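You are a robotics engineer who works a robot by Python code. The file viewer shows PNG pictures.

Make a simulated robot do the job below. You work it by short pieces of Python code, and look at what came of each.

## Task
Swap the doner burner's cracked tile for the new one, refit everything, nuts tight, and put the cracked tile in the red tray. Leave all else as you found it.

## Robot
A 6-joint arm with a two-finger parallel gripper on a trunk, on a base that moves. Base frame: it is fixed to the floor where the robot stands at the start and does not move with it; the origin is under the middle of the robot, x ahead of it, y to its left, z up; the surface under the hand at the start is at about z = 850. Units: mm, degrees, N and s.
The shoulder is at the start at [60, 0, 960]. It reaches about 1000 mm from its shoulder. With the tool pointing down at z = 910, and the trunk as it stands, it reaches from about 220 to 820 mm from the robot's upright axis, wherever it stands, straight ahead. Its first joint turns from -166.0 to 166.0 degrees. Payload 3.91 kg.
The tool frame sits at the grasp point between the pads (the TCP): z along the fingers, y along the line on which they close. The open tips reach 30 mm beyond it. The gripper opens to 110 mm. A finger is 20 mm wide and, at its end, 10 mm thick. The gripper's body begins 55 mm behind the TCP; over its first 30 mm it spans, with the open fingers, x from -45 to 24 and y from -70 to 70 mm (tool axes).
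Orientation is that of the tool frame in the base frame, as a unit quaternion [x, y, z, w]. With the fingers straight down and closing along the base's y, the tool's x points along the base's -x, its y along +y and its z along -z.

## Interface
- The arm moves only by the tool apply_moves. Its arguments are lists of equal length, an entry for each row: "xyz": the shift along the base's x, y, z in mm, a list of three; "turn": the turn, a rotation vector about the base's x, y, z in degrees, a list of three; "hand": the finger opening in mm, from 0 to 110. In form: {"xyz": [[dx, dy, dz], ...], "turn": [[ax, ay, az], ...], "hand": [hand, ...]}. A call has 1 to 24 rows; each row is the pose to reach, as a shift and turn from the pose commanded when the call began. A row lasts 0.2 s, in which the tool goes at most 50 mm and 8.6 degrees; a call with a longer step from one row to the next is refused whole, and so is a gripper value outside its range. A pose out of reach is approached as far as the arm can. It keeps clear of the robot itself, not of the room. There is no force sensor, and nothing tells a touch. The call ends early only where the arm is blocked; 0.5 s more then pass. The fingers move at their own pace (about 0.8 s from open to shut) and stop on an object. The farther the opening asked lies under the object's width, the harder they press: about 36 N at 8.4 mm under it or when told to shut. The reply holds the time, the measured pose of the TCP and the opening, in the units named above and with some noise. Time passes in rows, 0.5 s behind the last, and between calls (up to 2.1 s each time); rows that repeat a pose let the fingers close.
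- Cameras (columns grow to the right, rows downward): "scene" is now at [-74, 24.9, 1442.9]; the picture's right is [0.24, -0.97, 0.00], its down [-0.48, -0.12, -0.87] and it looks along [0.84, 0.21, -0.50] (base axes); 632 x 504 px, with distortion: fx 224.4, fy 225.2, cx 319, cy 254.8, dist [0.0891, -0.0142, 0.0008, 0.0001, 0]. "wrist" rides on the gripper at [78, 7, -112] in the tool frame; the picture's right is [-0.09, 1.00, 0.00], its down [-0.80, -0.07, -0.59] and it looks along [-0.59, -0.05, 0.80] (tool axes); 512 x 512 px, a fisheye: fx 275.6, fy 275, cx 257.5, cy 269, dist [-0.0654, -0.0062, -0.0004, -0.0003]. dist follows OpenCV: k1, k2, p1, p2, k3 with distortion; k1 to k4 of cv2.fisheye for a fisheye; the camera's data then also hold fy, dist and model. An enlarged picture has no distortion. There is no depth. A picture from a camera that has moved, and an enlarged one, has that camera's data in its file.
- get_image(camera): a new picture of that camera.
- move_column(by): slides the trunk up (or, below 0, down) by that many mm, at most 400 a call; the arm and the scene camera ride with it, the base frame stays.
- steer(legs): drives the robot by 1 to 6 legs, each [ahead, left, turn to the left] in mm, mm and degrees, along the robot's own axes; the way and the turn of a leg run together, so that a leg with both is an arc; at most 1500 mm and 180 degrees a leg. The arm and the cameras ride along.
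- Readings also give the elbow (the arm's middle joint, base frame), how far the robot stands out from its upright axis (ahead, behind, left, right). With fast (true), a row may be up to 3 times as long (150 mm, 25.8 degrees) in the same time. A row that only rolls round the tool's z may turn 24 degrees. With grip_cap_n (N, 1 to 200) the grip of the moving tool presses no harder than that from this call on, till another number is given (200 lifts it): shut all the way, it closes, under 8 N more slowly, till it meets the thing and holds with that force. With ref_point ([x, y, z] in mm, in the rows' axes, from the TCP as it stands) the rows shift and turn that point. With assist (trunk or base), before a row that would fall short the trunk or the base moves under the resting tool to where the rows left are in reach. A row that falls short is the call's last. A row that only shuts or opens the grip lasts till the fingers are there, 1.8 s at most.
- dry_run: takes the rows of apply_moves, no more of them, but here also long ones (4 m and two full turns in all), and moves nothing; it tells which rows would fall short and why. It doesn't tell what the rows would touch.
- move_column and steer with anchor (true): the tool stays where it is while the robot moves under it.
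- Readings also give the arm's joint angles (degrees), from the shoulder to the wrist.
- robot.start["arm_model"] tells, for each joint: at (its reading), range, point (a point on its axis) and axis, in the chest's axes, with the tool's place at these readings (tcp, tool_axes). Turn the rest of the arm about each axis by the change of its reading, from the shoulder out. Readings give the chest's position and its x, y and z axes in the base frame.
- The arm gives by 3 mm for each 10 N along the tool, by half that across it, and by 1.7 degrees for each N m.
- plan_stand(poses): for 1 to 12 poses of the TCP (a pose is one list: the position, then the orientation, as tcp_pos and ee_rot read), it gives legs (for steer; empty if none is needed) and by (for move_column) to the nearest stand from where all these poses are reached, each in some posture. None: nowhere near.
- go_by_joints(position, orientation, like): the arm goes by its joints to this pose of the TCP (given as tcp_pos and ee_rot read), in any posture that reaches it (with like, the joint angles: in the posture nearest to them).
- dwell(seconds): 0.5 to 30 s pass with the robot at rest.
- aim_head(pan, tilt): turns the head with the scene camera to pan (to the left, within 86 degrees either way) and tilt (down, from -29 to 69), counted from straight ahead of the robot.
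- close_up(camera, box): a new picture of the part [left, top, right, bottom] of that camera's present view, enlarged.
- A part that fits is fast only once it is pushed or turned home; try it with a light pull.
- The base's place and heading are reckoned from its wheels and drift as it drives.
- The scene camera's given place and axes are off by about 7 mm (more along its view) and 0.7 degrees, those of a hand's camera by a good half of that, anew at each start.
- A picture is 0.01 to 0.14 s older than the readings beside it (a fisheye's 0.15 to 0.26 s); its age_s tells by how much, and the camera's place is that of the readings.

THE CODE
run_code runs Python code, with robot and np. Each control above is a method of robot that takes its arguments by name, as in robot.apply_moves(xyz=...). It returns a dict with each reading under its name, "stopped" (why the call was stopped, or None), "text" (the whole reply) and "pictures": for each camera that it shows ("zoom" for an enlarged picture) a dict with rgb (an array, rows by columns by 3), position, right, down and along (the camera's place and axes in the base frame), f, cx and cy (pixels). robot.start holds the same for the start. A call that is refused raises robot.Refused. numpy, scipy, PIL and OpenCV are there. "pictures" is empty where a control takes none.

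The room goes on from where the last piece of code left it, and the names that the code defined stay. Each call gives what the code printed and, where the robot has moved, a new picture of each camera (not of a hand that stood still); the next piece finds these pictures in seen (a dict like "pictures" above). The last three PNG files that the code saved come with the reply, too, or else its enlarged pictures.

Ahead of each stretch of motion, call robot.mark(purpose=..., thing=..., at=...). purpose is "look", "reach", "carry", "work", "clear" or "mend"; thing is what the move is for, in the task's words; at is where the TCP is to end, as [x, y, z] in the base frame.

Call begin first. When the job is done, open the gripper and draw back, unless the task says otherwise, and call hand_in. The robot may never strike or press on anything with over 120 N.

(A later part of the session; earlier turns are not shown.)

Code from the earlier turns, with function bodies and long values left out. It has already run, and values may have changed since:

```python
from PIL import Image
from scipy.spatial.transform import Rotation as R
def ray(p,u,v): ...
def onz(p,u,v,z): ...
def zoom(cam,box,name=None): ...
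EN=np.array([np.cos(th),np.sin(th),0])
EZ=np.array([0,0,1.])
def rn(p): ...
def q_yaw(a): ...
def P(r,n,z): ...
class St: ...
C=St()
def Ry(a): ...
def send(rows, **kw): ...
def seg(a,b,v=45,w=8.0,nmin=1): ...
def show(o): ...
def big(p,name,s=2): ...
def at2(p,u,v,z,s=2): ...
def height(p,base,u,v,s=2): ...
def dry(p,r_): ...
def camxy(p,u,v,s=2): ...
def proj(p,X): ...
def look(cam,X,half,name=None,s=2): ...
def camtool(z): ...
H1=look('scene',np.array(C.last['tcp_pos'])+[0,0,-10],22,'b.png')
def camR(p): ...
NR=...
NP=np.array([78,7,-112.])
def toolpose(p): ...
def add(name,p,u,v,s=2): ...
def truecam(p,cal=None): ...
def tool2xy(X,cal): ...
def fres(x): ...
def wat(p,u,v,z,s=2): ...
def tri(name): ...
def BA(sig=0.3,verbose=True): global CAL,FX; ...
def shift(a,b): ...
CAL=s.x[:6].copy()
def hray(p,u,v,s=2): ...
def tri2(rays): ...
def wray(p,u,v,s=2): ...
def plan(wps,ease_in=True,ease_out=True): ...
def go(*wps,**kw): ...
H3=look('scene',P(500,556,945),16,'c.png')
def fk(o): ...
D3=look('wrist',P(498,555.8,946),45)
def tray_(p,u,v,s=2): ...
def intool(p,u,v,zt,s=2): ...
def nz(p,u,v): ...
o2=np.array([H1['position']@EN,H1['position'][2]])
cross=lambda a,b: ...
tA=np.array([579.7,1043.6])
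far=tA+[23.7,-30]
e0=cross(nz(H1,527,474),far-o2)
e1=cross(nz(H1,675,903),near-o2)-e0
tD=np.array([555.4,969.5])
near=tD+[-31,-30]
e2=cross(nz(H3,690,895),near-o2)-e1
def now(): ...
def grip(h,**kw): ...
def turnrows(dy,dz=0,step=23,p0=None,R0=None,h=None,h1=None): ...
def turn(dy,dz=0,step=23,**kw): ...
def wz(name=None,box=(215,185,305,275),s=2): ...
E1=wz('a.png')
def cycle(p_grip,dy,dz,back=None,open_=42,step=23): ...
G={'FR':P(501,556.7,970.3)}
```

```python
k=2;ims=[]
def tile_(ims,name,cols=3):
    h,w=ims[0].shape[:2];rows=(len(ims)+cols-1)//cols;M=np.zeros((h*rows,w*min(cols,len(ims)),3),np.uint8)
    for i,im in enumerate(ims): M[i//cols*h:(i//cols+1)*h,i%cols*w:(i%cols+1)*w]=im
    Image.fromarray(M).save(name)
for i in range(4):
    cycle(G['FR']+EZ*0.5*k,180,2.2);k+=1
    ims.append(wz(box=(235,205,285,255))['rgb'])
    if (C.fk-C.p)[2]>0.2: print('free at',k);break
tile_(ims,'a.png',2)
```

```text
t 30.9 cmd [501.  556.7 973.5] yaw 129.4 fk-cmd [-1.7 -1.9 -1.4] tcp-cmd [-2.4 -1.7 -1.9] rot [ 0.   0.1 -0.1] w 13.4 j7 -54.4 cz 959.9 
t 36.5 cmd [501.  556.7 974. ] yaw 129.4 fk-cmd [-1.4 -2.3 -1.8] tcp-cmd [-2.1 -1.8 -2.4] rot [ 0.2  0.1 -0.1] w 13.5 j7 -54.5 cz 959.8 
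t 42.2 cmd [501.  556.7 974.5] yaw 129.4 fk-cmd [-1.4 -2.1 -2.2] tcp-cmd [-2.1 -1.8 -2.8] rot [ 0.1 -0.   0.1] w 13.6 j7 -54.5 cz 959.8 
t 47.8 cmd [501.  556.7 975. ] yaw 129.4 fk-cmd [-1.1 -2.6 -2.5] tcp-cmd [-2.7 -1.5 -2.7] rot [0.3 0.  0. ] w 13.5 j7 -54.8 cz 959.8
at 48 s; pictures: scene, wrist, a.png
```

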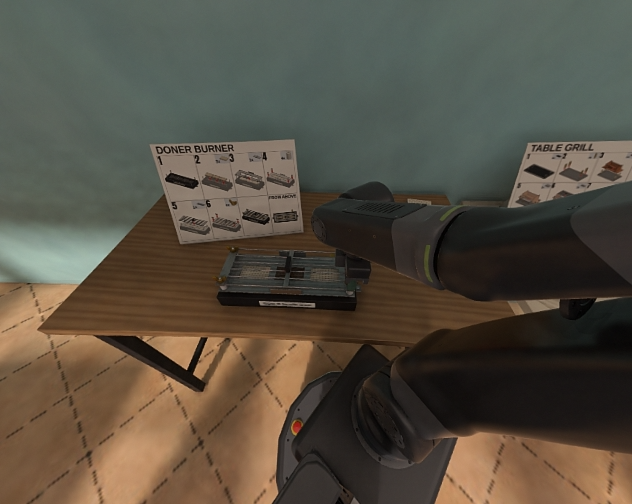

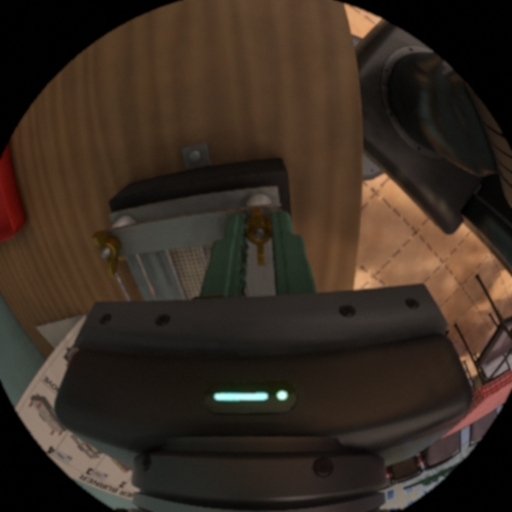

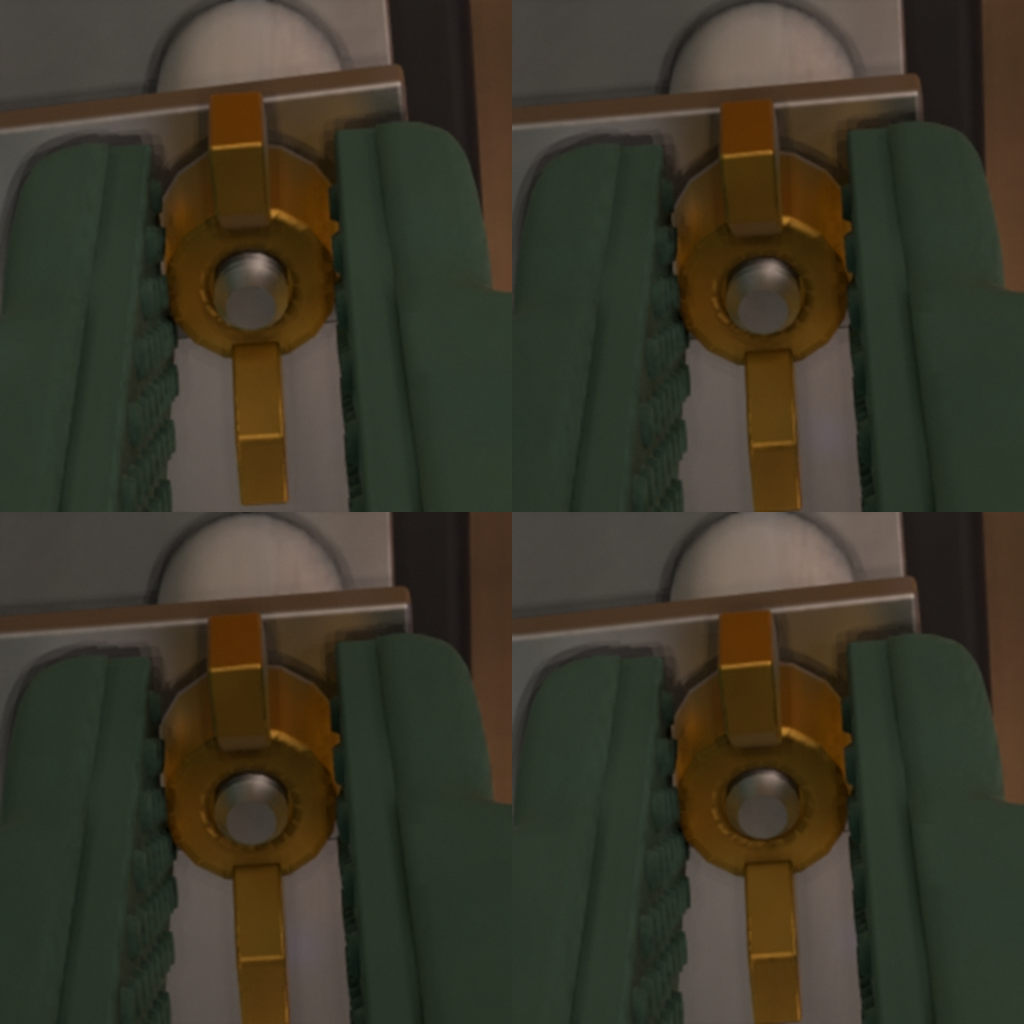

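```python
ims=[]
for i in range(4):
    cycle(G['FR']+EZ*(0.5*k+1.2),180,3.0);k+=1
    ims.append(wz(box=(235,205,285,255))['rgb'])
    if (C.fk-C.p)[2]>-1.8: print('free at',k);break
tile_(ims,'a.png',2)
```

```text
t 53.5 cmd [501.  556.7 977.5] yaw 129.4 fk-cmd [-0.7 -2.5 -2.6] tcp-cmd [-3.4 -1.7 -2.2] rot [-0.1  0.2 -0.3] w 13.2 j7 -54.2 cz 959.9 
t 59.1 cmd [501.  556.7 978. ] yaw 129.4 fk-cmd [-1.9 -2.1 -2.5] tcp-cmd [-3.7 -1.7 -2.6] rot [ 0.1  0.2 -0.1] w 13.4 j7 -54.5 cz 959.8 
t 64.6 cmd [501.  556.7 978.5] yaw 129.4 fk-cmd [-1.2 -2.1 -0.7] tcp-cmd [-1.7 -0.2 -1. ] rot [-0.  -0.  -0.2] w 13.4 j7 -54.2 cz 959.9 
free at 9
at 65 s; pictures: scene, wrist, a.png
```

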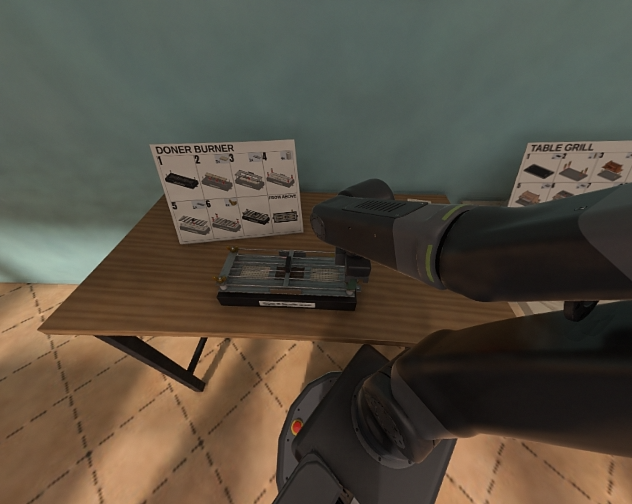

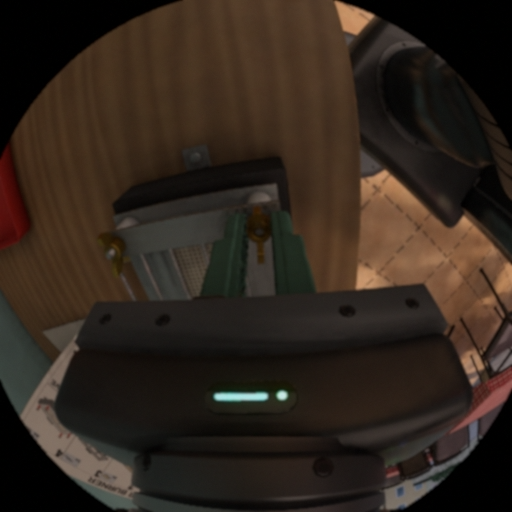

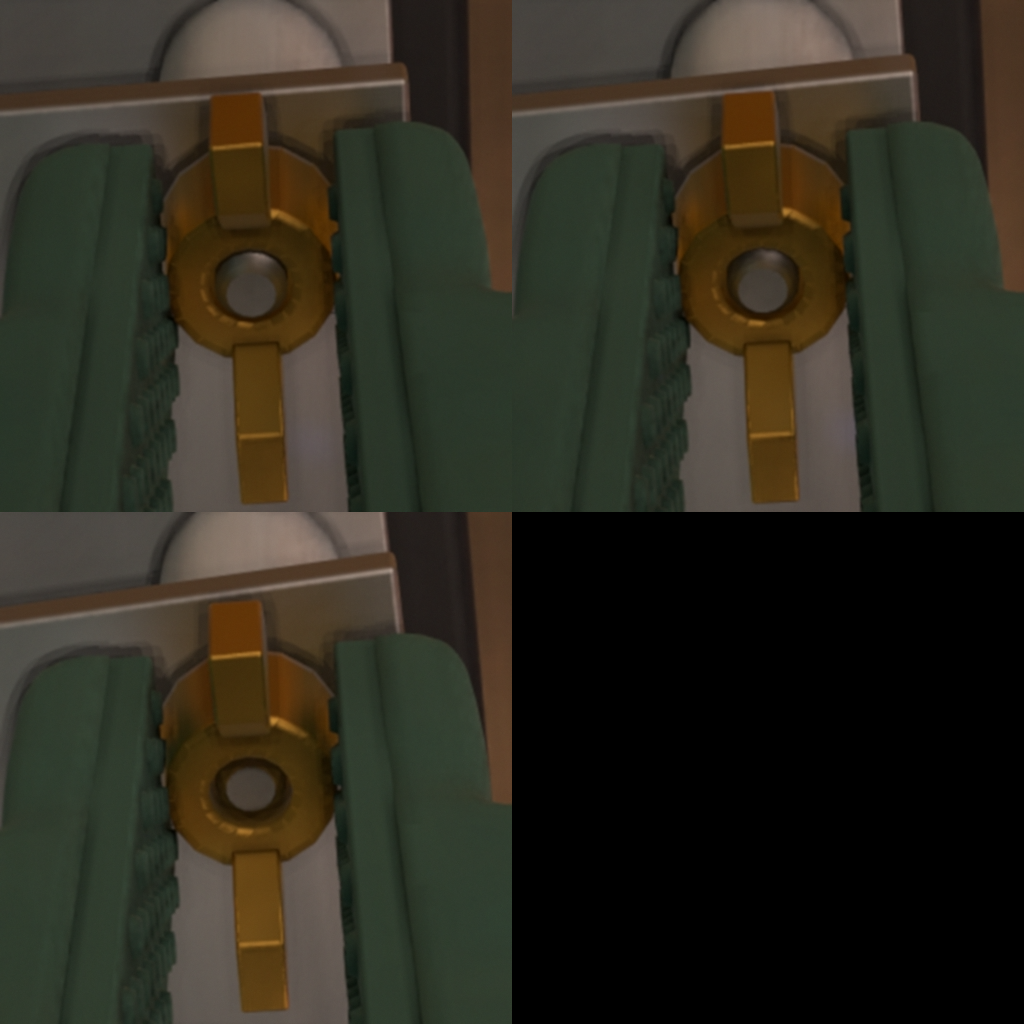

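```python
robot.mark(purpose='carry',thing='front right wing nut',at=P(505,770,882).tolist())
go(dict(p=P(501,556.7,992),v=6))
F1=wz('a.png')
```

```text
t 65.6 cmd [501.  556.7 992. ] yaw 129.4 fk-cmd [-0.6 -3.3  0.1] tcp-cmd [-2.1 -1.6 -0.6] rot [ 0.1 -0.  -0.2] w 13.4 j7 -54.1 cz 959.9
at 66 s; pictures: scene, wrist, a.png
```

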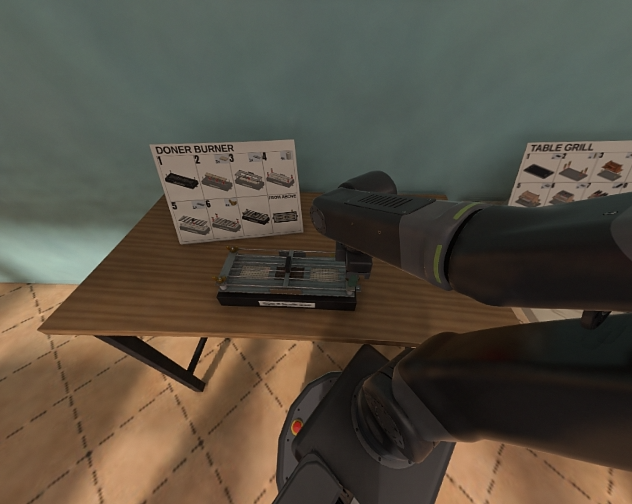

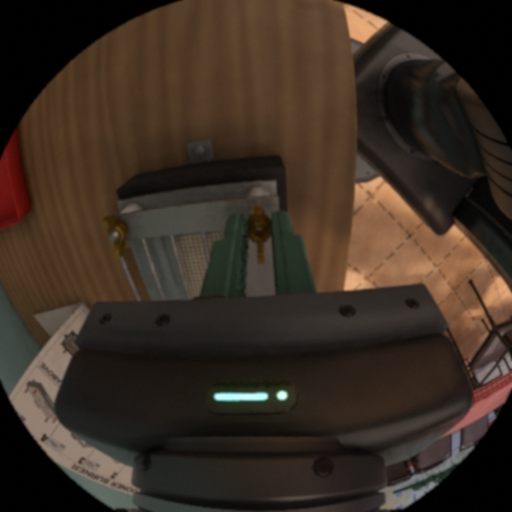

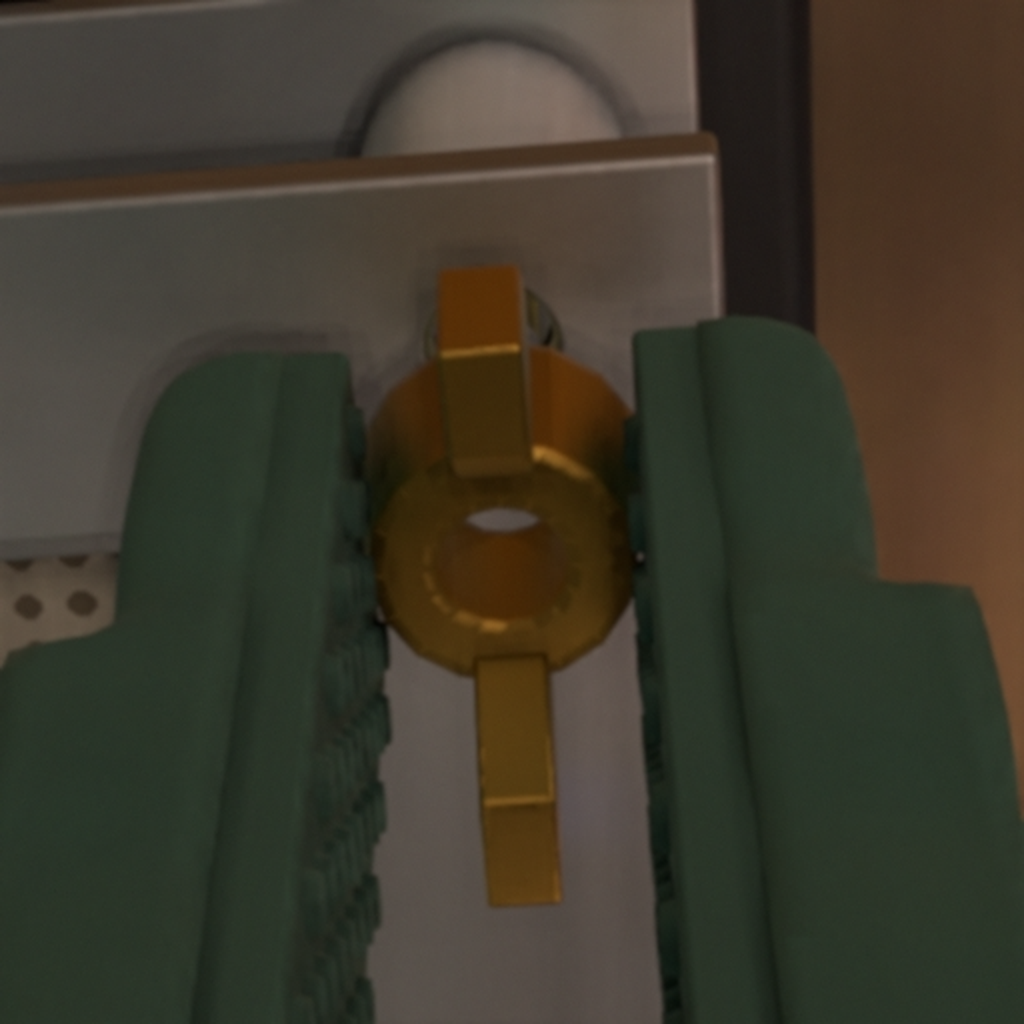

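```python
go(dict(p=P(501,565,1012),v=25),dict(p=P(505,700,1012)),dict(p=P(510,765,975)),dict(p=P(510,780,925)),dict(p=P(510,780,895),v=25),dict(p=P(510,780,884),v=7))
F2=wz('a.png');H5=look('scene',P(510,780,860),14,'b.png')
```

```text
t 68.9 cmd [510. 780. 884.] yaw 129.4 fk-cmd [-1.1 -2.4  0.4] tcp-cmd [-1.8 -1.2  1.1] rot [ 0.   0.1 -0.1] w 13.4 j7 -72.1 cz 959.7
at 69 s; pictures: scene, wrist, a.png, b.png
```

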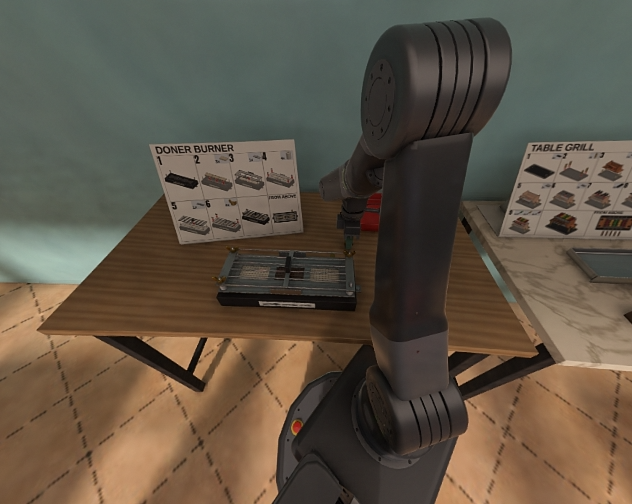

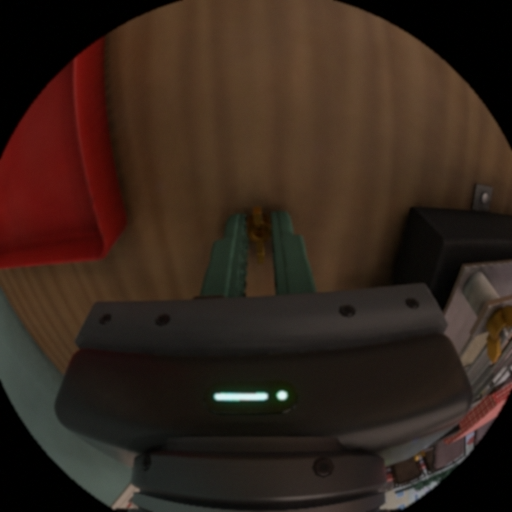

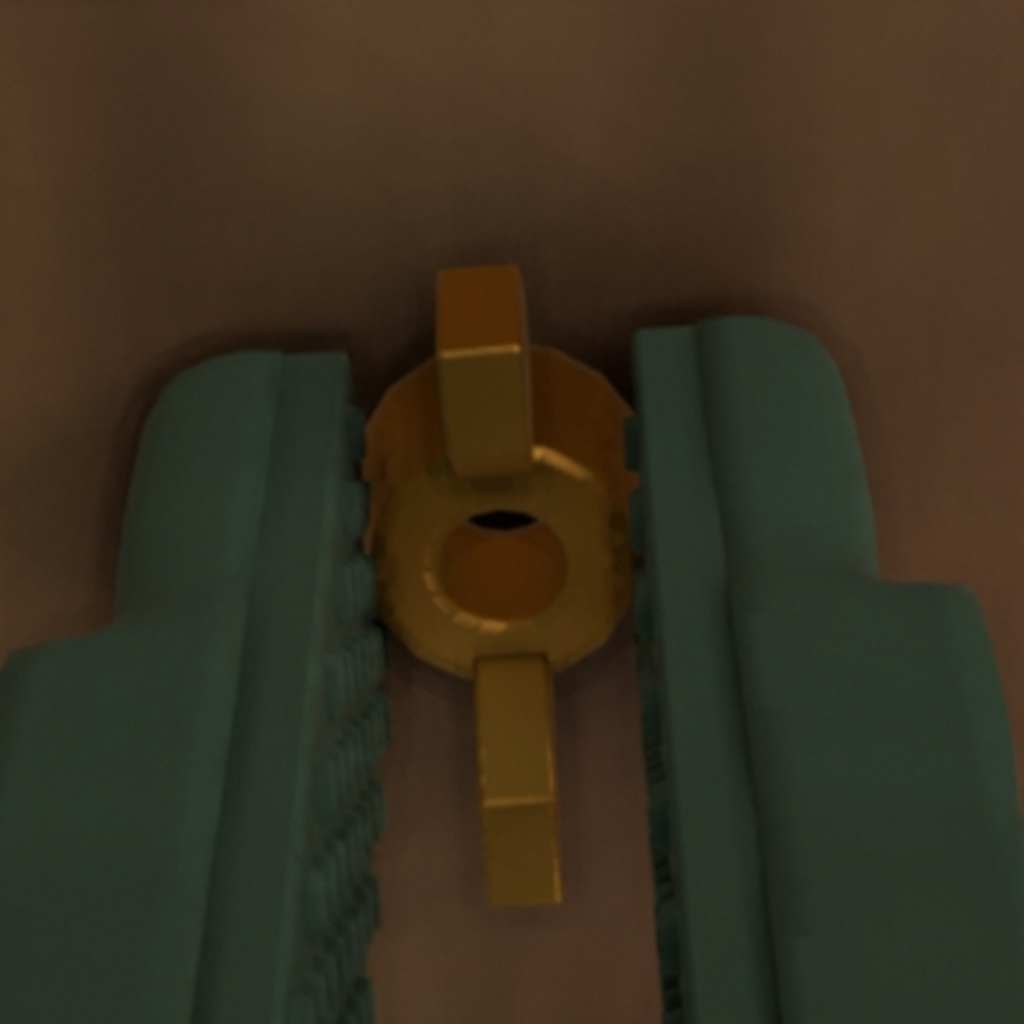

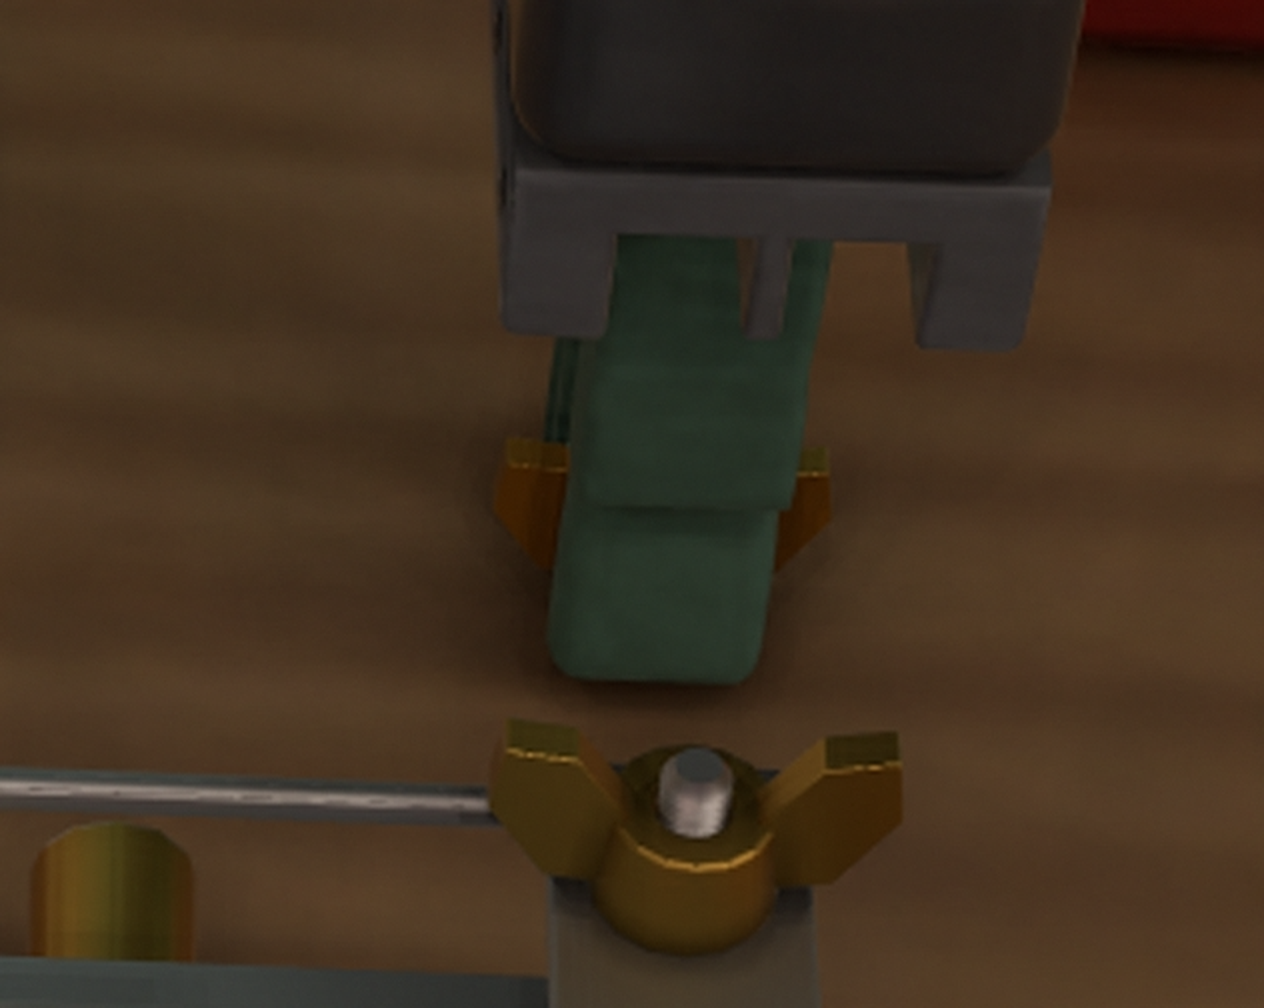

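```python
go(dict(p=P(510,780,881),v=3))
F3=wz('a.png')
```

```text
t 69.8 cmd [510. 780. 881.] yaw 129.4 fk-cmd [-0.9 -2.1  1.3] tcp-cmd [ 0.1 -0.7  0.4] rot [ 0.   0.1 -0.1] w 13.4 j7 -72.2 cz 959.7
at 70 s; pictures: scene, wrist, a.png
```

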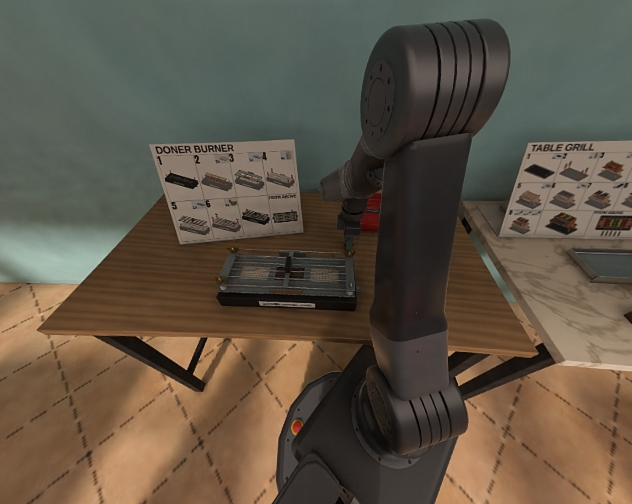

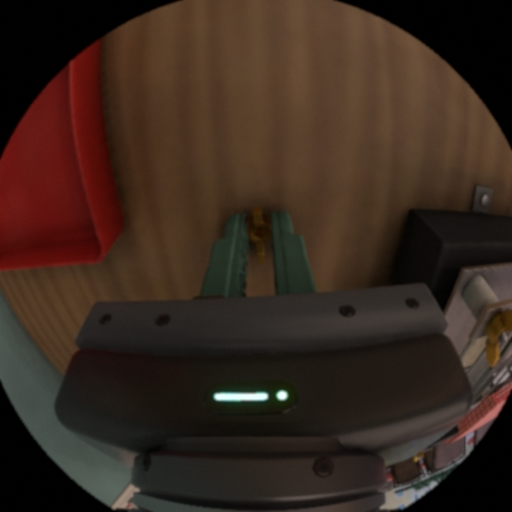

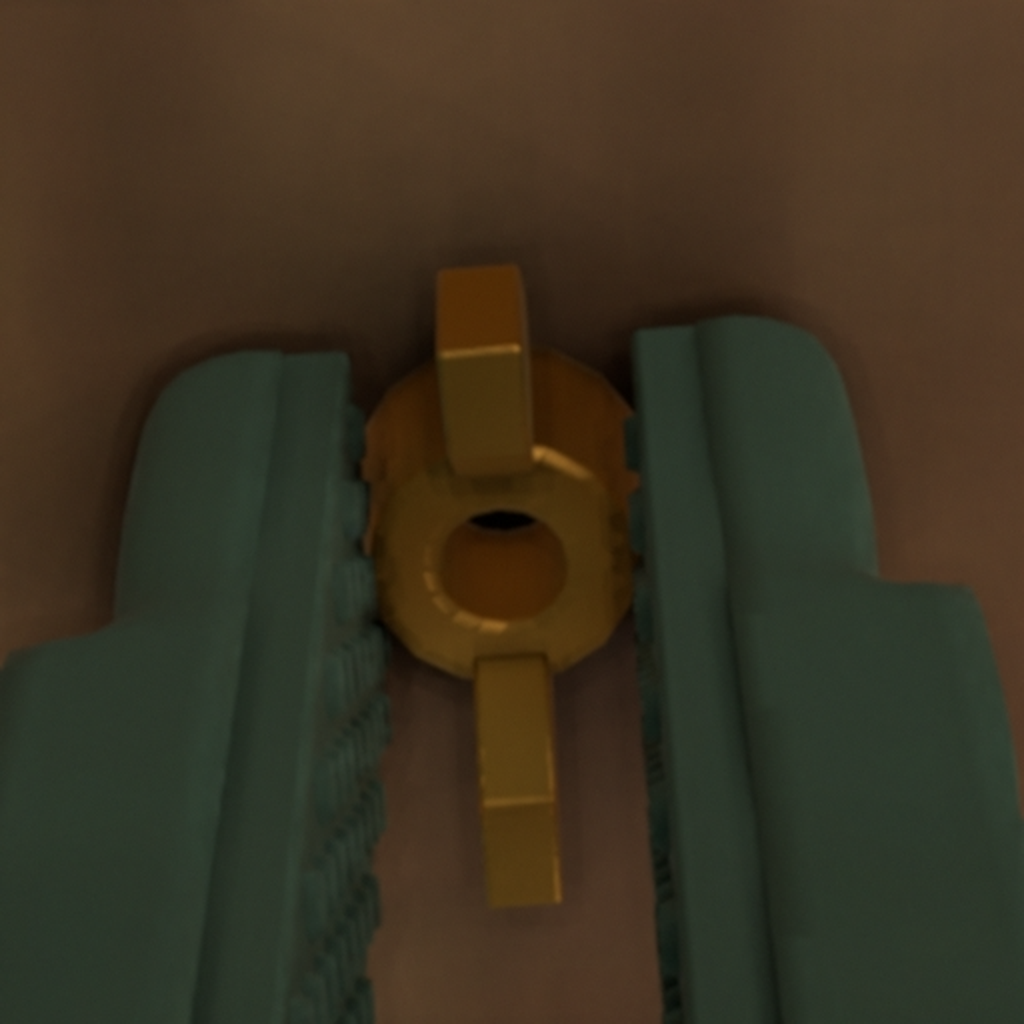

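```python
REST={'nFR':(P(510,780,881.5),129.4)}
robot.mark(purpose='clear',thing='front right wing nut',at=P(510,780,920).tolist())
grip(42);REF={'nFR':wz()}
robot.mark(purpose='reach',thing='back right wing nut',at=P(501.4,661.1,970.3).tolist())
go(dict(p=P(510,780,915),v=30),dict(p=P(508,760,985),R=Ry(65),w=20),dict(p=P(504,700,1012),R=Ry(0),w=20),dict(p=P(501.4,661.1,1005),R=Ry(-50.6),w=20),dict(p=P(501.4,661.1,972),v=18),fast=True)
K1=wz('a.png');big(REF['nFR'],'b.png')
```

```text
t 70.6 cmd [510. 780. 881.] yaw 129.4 fk-cmd [-0.9 -1.3  0.9] tcp-cmd [-0.7  0.5 -0.2] rot [-0.1  0.2 -0.1] w 42.2 j7 -72.3 cz 959.7 
t 73.7 cmd [501.4 661.1 972. ] yaw -50.6 fk-cmd [-1.3 -2.4  0.3] tcp-cmd [-1.6 -1.4  0.1] rot [-0.2 -0.2 -0.3] w 42.2 j7 115.6 cz 959.7
at 74 s; pictures: scene, wrist, a.png, b.png
```

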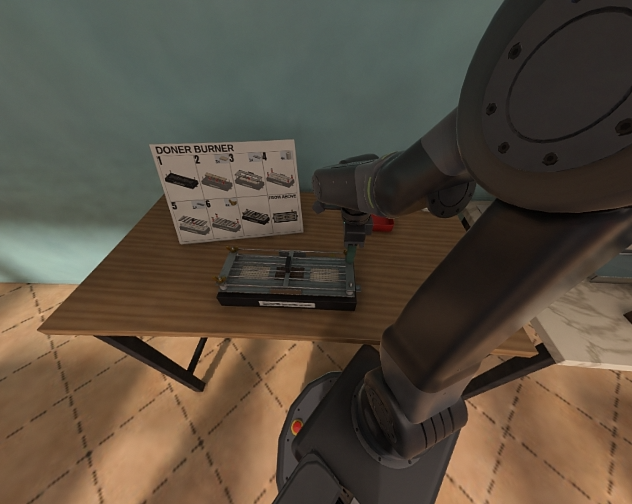

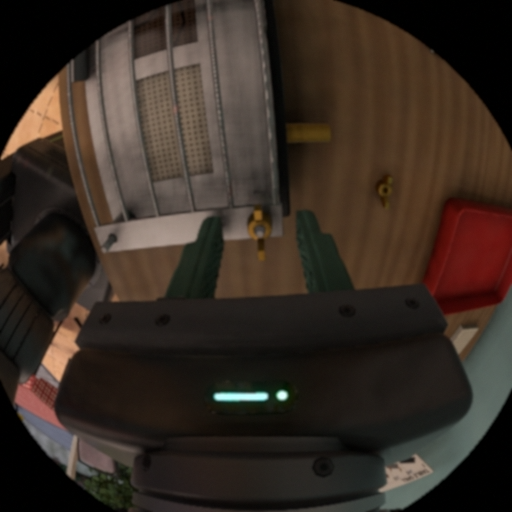

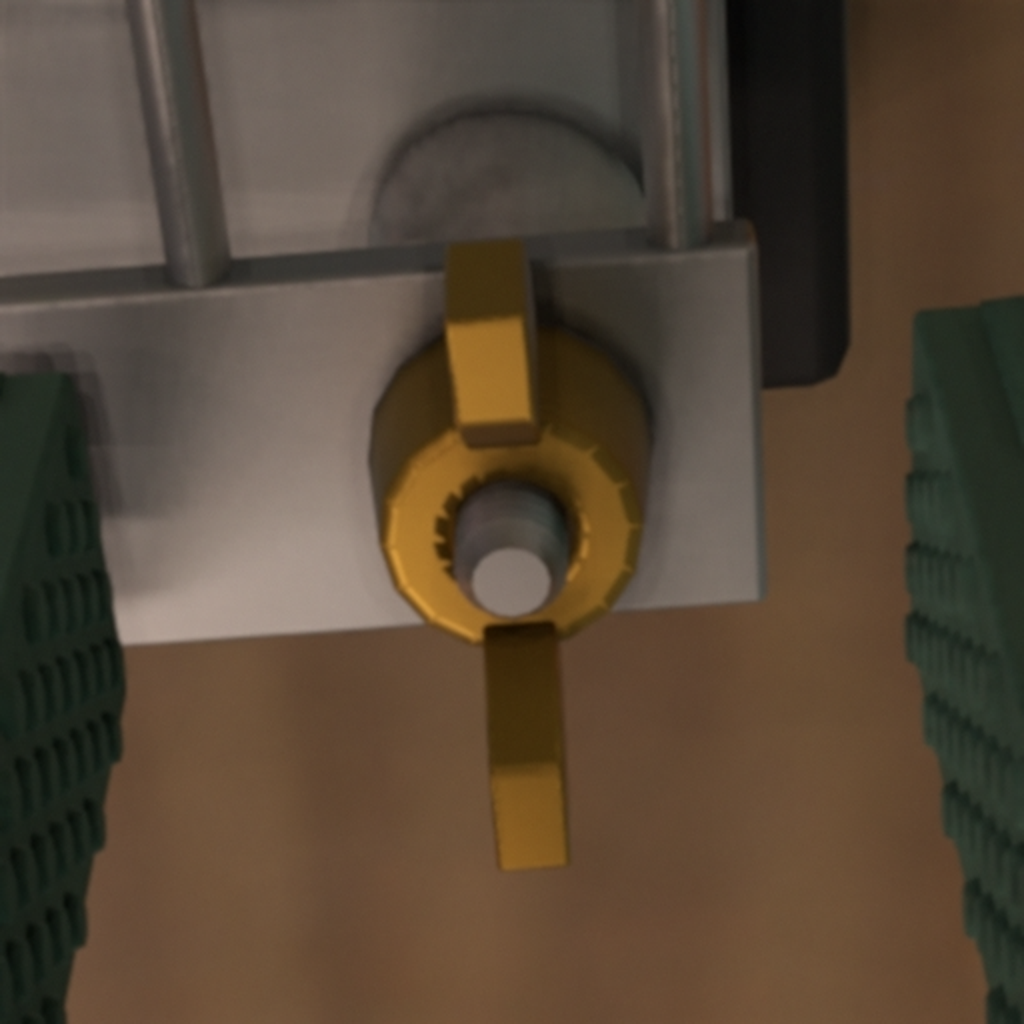

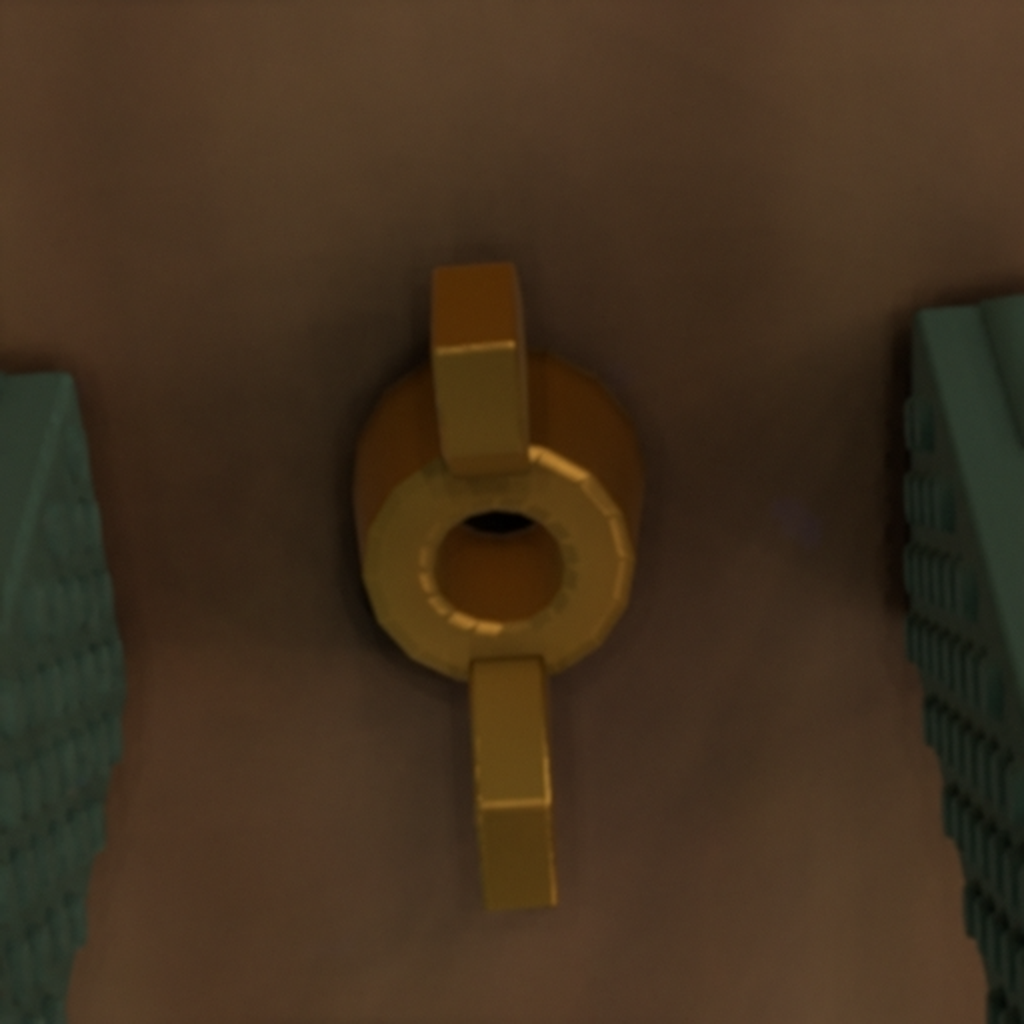

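```python
T0=intool(E1,503,629,17.3);print('ref',T0.round(2))
def corr(p,u,v,zt,ref=None):
    ref=T0 if ref is None else ref
    e=intool(p,u,v,zt)-ref;e[2]=0;d=p['cmd'][1].apply(e);print('corr',rn(d));return d
d=corr(K1,511,582,17.3+1.5)
G['BR']=C.p+d;G['BR'][2]=970.3
def unscrew(key,last=270,n=8):
    g=G[key]
    send([(g,C.R,34)]);send([(g,C.R,4)]+turnrows(180,0.5,p0=g,h=4),fast=True);now()
    for k in range(1,n):
        if k<n-1: cycle(g+EZ*(0.5*k+0.6),180,0.6)
        else: cycle(g+EZ*(0.5*k+0.6),last,3.6,back=-180)
robot.mark(purpose='work',thing='back right wing nut',at=G['BR'].tolist())
unscrew('BR')
K2=wz('a.png')
```

```text
ref [-0.09 -0.18 17.3 ]
corr [-1.8  0.5  0. ]
t 77.2 cmd [499.6 661.6 970.8] yaw 129.4 fk-cmd [ 1.9 -2.6  2.7] tcp-cmd [-0.4 -1.8  0.7] rot [-0.1 -0.3 -0.1] w 12.8 j7 -64.4 cz 961.6 
t 82.9 cmd [499.6 661.6 972. ] yaw 129.4 fk-cmd [ 1.6 -2.3  2.8] tcp-cmd [-0.5 -1.8  0. ] rot [-0.4 -0.3 -0.2] w 12.8 j7 -64.1 cz 961.6 
t 88.5 cmd [499.6 661.6 972.5] yaw 129.4 fk-cmd [ 1.8 -2.4  2.9] tcp-cmd [-0.1 -0.5  1.2] rot [-0.2  0.1  0.3] w 12.7 j7 -64.8 cz 961.6 
t 94.2 cmd [499.6 661.6 973. ] yaw 129.4 fk-cmd [ 1.9 -2.3  2.2] tcp-cmd [ 0.3 -0.5  0.9] rot [-0.4 -0.3 -0.2] w 12.8 j7 -64.2 cz 961.6 
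t 99.9 cmd [499.6 661.6 973.5] yaw 129.4 fk-cmd [ 2.2 -2.6  2. ] tcp-cmd [ 0.3 -0.5  0.6] rot [-0.3 -0.  -0.6] w 12.8 j7 -64.1 cz 961.6 
t 105.4 cmd [499.6 661.6 974. ] yaw 129.4 fk-cmd [ 1.6 -2.1  2.5] tcp-cmd [ 0.  -1.6  1. ] rot [-0.2 -0.1 -0.3] w 12.7 j7 -64.4 cz 961.6 
t 111.2 cmd [499.6 661.6 974.5] yaw 129.4 fk-cmd [ 1.7 -2.1  2.4] tcp-cmd [-0.1 -1.6  0.5] rot [-0.4 -0.3  0. ] w 12.8 j7 -64.4 cz 961.6 
t 118.1 cmd [499.6 661.6 978. ] yaw -140.6 fk-cmd [ 0.7 -2.3  2.5] tcp-cmd [-0.6 -0.1  0.7] rot [-0.  -0.3 -0.4] w 12.8 j7 -154.1 cz 961.6
at 118 s; pictures: scene, wrist, a.png
```

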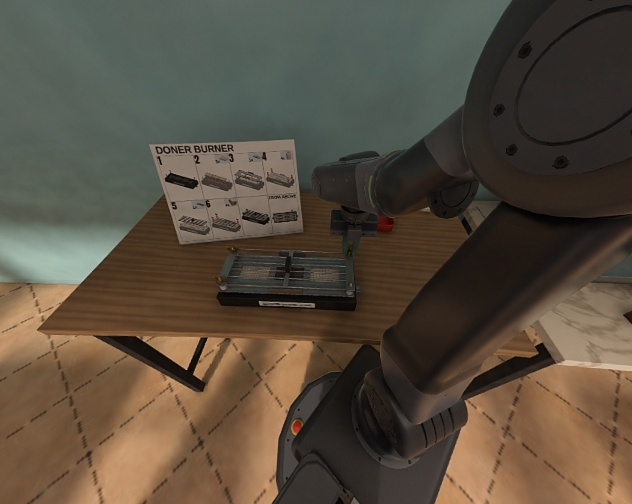

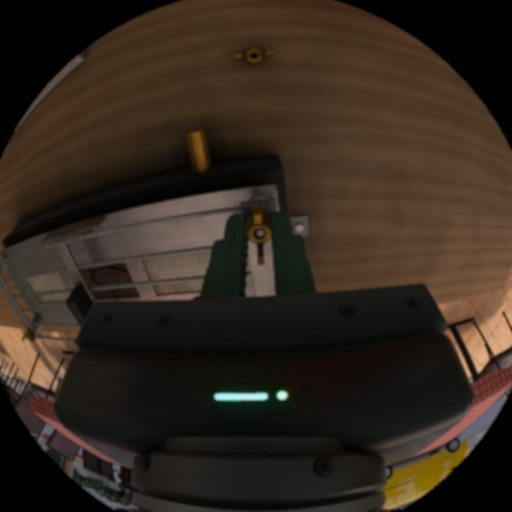

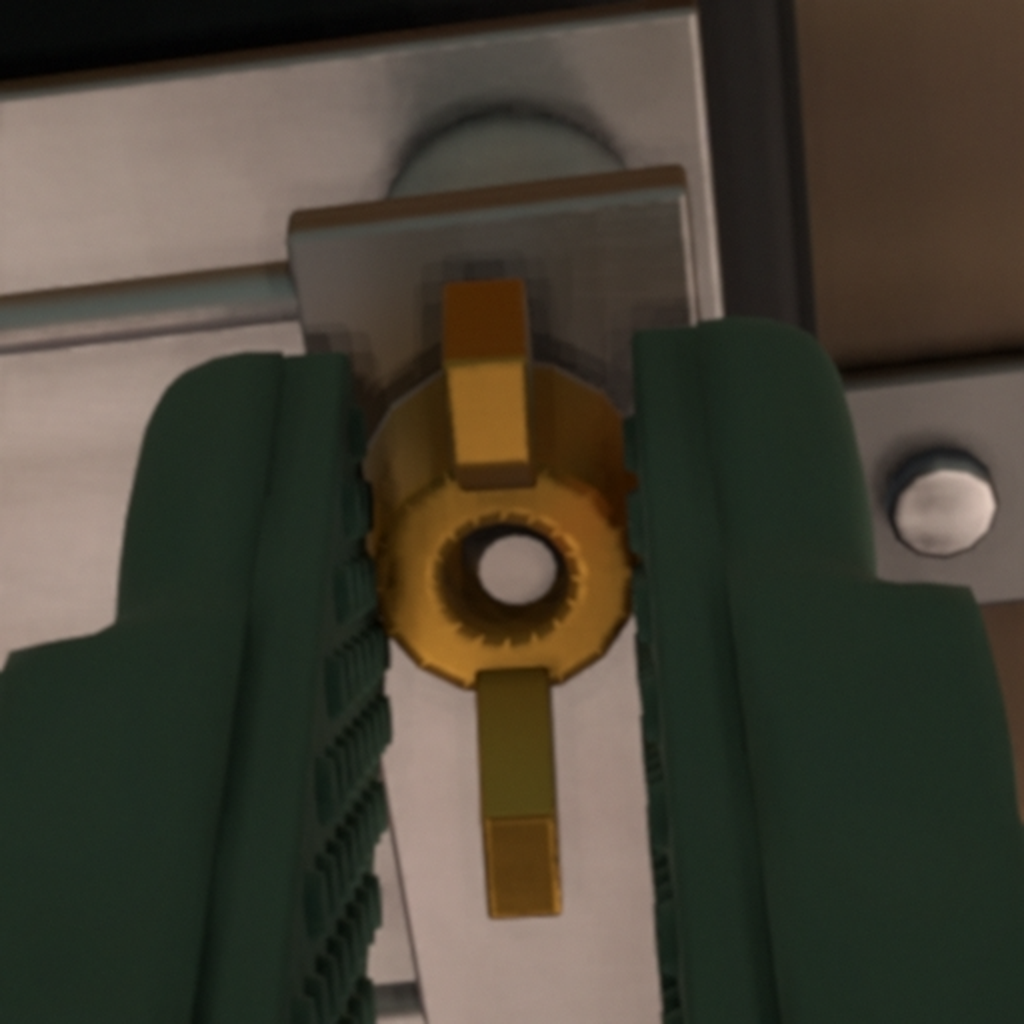

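```python
print(C.last['text'])
robot.mark(purpose='carry',thing='back right wing nut',at=P(455,780,881).tolist())
g=G['BR'];rg=rn(g)
go(dict(p=g+EZ*22,v=7),dict(p=P(rg[0]-5,rg[1]+20,1008),R=Ry(200),v=25,w=18),dict(p=P(462,760,985),R=Ry(150),w=18),dict(p=P(455,780,930),R=Ry(129.4),w=18),dict(p=P(455,780,895),v=25),dict(p=P(455,780,880.5),v=6),fast=True)
K3=wz('a.png')
```

```text
time: 118.1
tcp_pos: [827.9, 34.3, 978.7]
ee_rot: [0.942, 0.334, 0.002, 0.001]
width: 12.8
joint angles: [-64.9, 12.3, 0.0, 104.6, -0.2, 62.9, -154.1]
elbow: [641.2, -206.5, 1392.2]
joints allow a turn about the tool's z of: [320.0, -10.0]
trunk travel left (down, up): [-375.0, 165.0]
robot x, y, heading: [563.1, -251.0, 0.1]
stands out: [355.0, 280.0, 364.0, 280.0]
chest position: [563.2, -248.3, 961.6]
chest axes: [[1.0, -0.0004, -0.0001], [0.0004, 1.0, -0.0007], [0.0001, 0.0007, 1.0]]
head pan, tilt: [42.0, 48.0]
t 121.0 cmd [455.  780.  880.5] yaw 129.4 fk-cmd [-1.8 -2.3  2.9] tcp-cmd [-2.3 -1.   1.5] rot [-0.  -0.  -0.2] w 12.8 j7 -65.6 cz 959.7
at 121 s; pictures: scene, wrist, a.png
```

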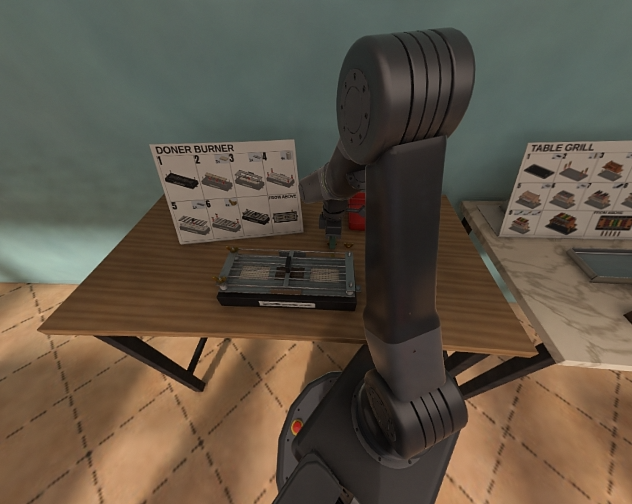

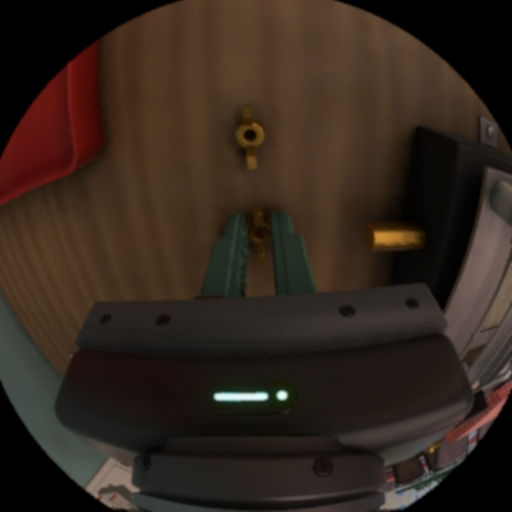

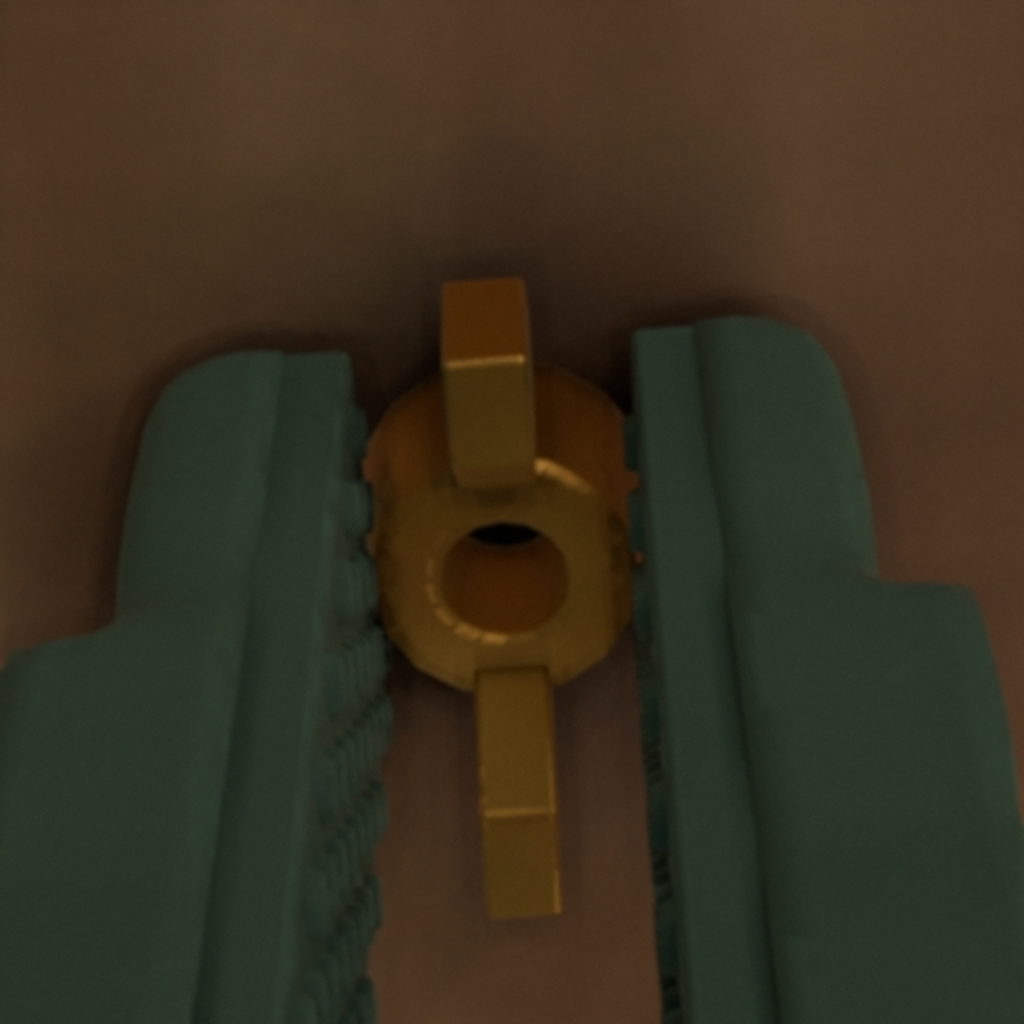

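```python
CH=(np.array([561.9,-248.6,959.9]),np.array([[1,-0.0003,0.0001],[0.0003,1,-0.0002],[-0.0001,0.0002,1]]))
_fk=fk
def fk(o):
    o=dict(o);o['chest position']=CH[0];o['chest axes']=CH[1];return _fk(o)
REST['nBR']=(P(455,780,881.5),129.4)
robot.mark(purpose='clear',thing='back right wing nut',at=P(455,780,920).tolist())
grip(42);REF['nBR']=wz()
robot.mark(purpose='reach',thing='back left wing nut',at=P(170,662.6,970.3).tolist())
go(dict(p=P(455,780,915),v=30),dict(p=P(420,755,1000),R=Ry(85),w=20),dict(p=P(300,700,1022),R=Ry(15),w=20),dict(p=P(185,666,1015),R=Ry(-45),w=20),dict(p=P(170,662.6,1000),R=Ry(-50.6),v=25),dict(p=P(170,662.6,974),v=14),fast=True)
L1=wz('a.png');L2=look('wrist',P(170,557,948),45,'b.png');H6=look('scene',P(172,661,950),16,'c.png')
```

```text
t 121.8 cmd [455.  780.  880.5] yaw 129.4 fk-cmd [-0.3 -4.   0.5] tcp-cmd [-2.7 -0.5 -0.8] rot [-0.  -0.  -0.2] w 42.3 j7 -65.6 cz 959.4 
t 125.7 cmd [170.  662.6 974. ] yaw -50.6 fk-cmd [ 1.5 -2.9  2.3] tcp-cmd [-0.9 -0.8 -0.4] rot [-0.1  0.3  0. ] w 42.3 j7 147.6 cz 959.5
at 126 s; pictures: scene, wrist, a.png, b.png, c.png
```

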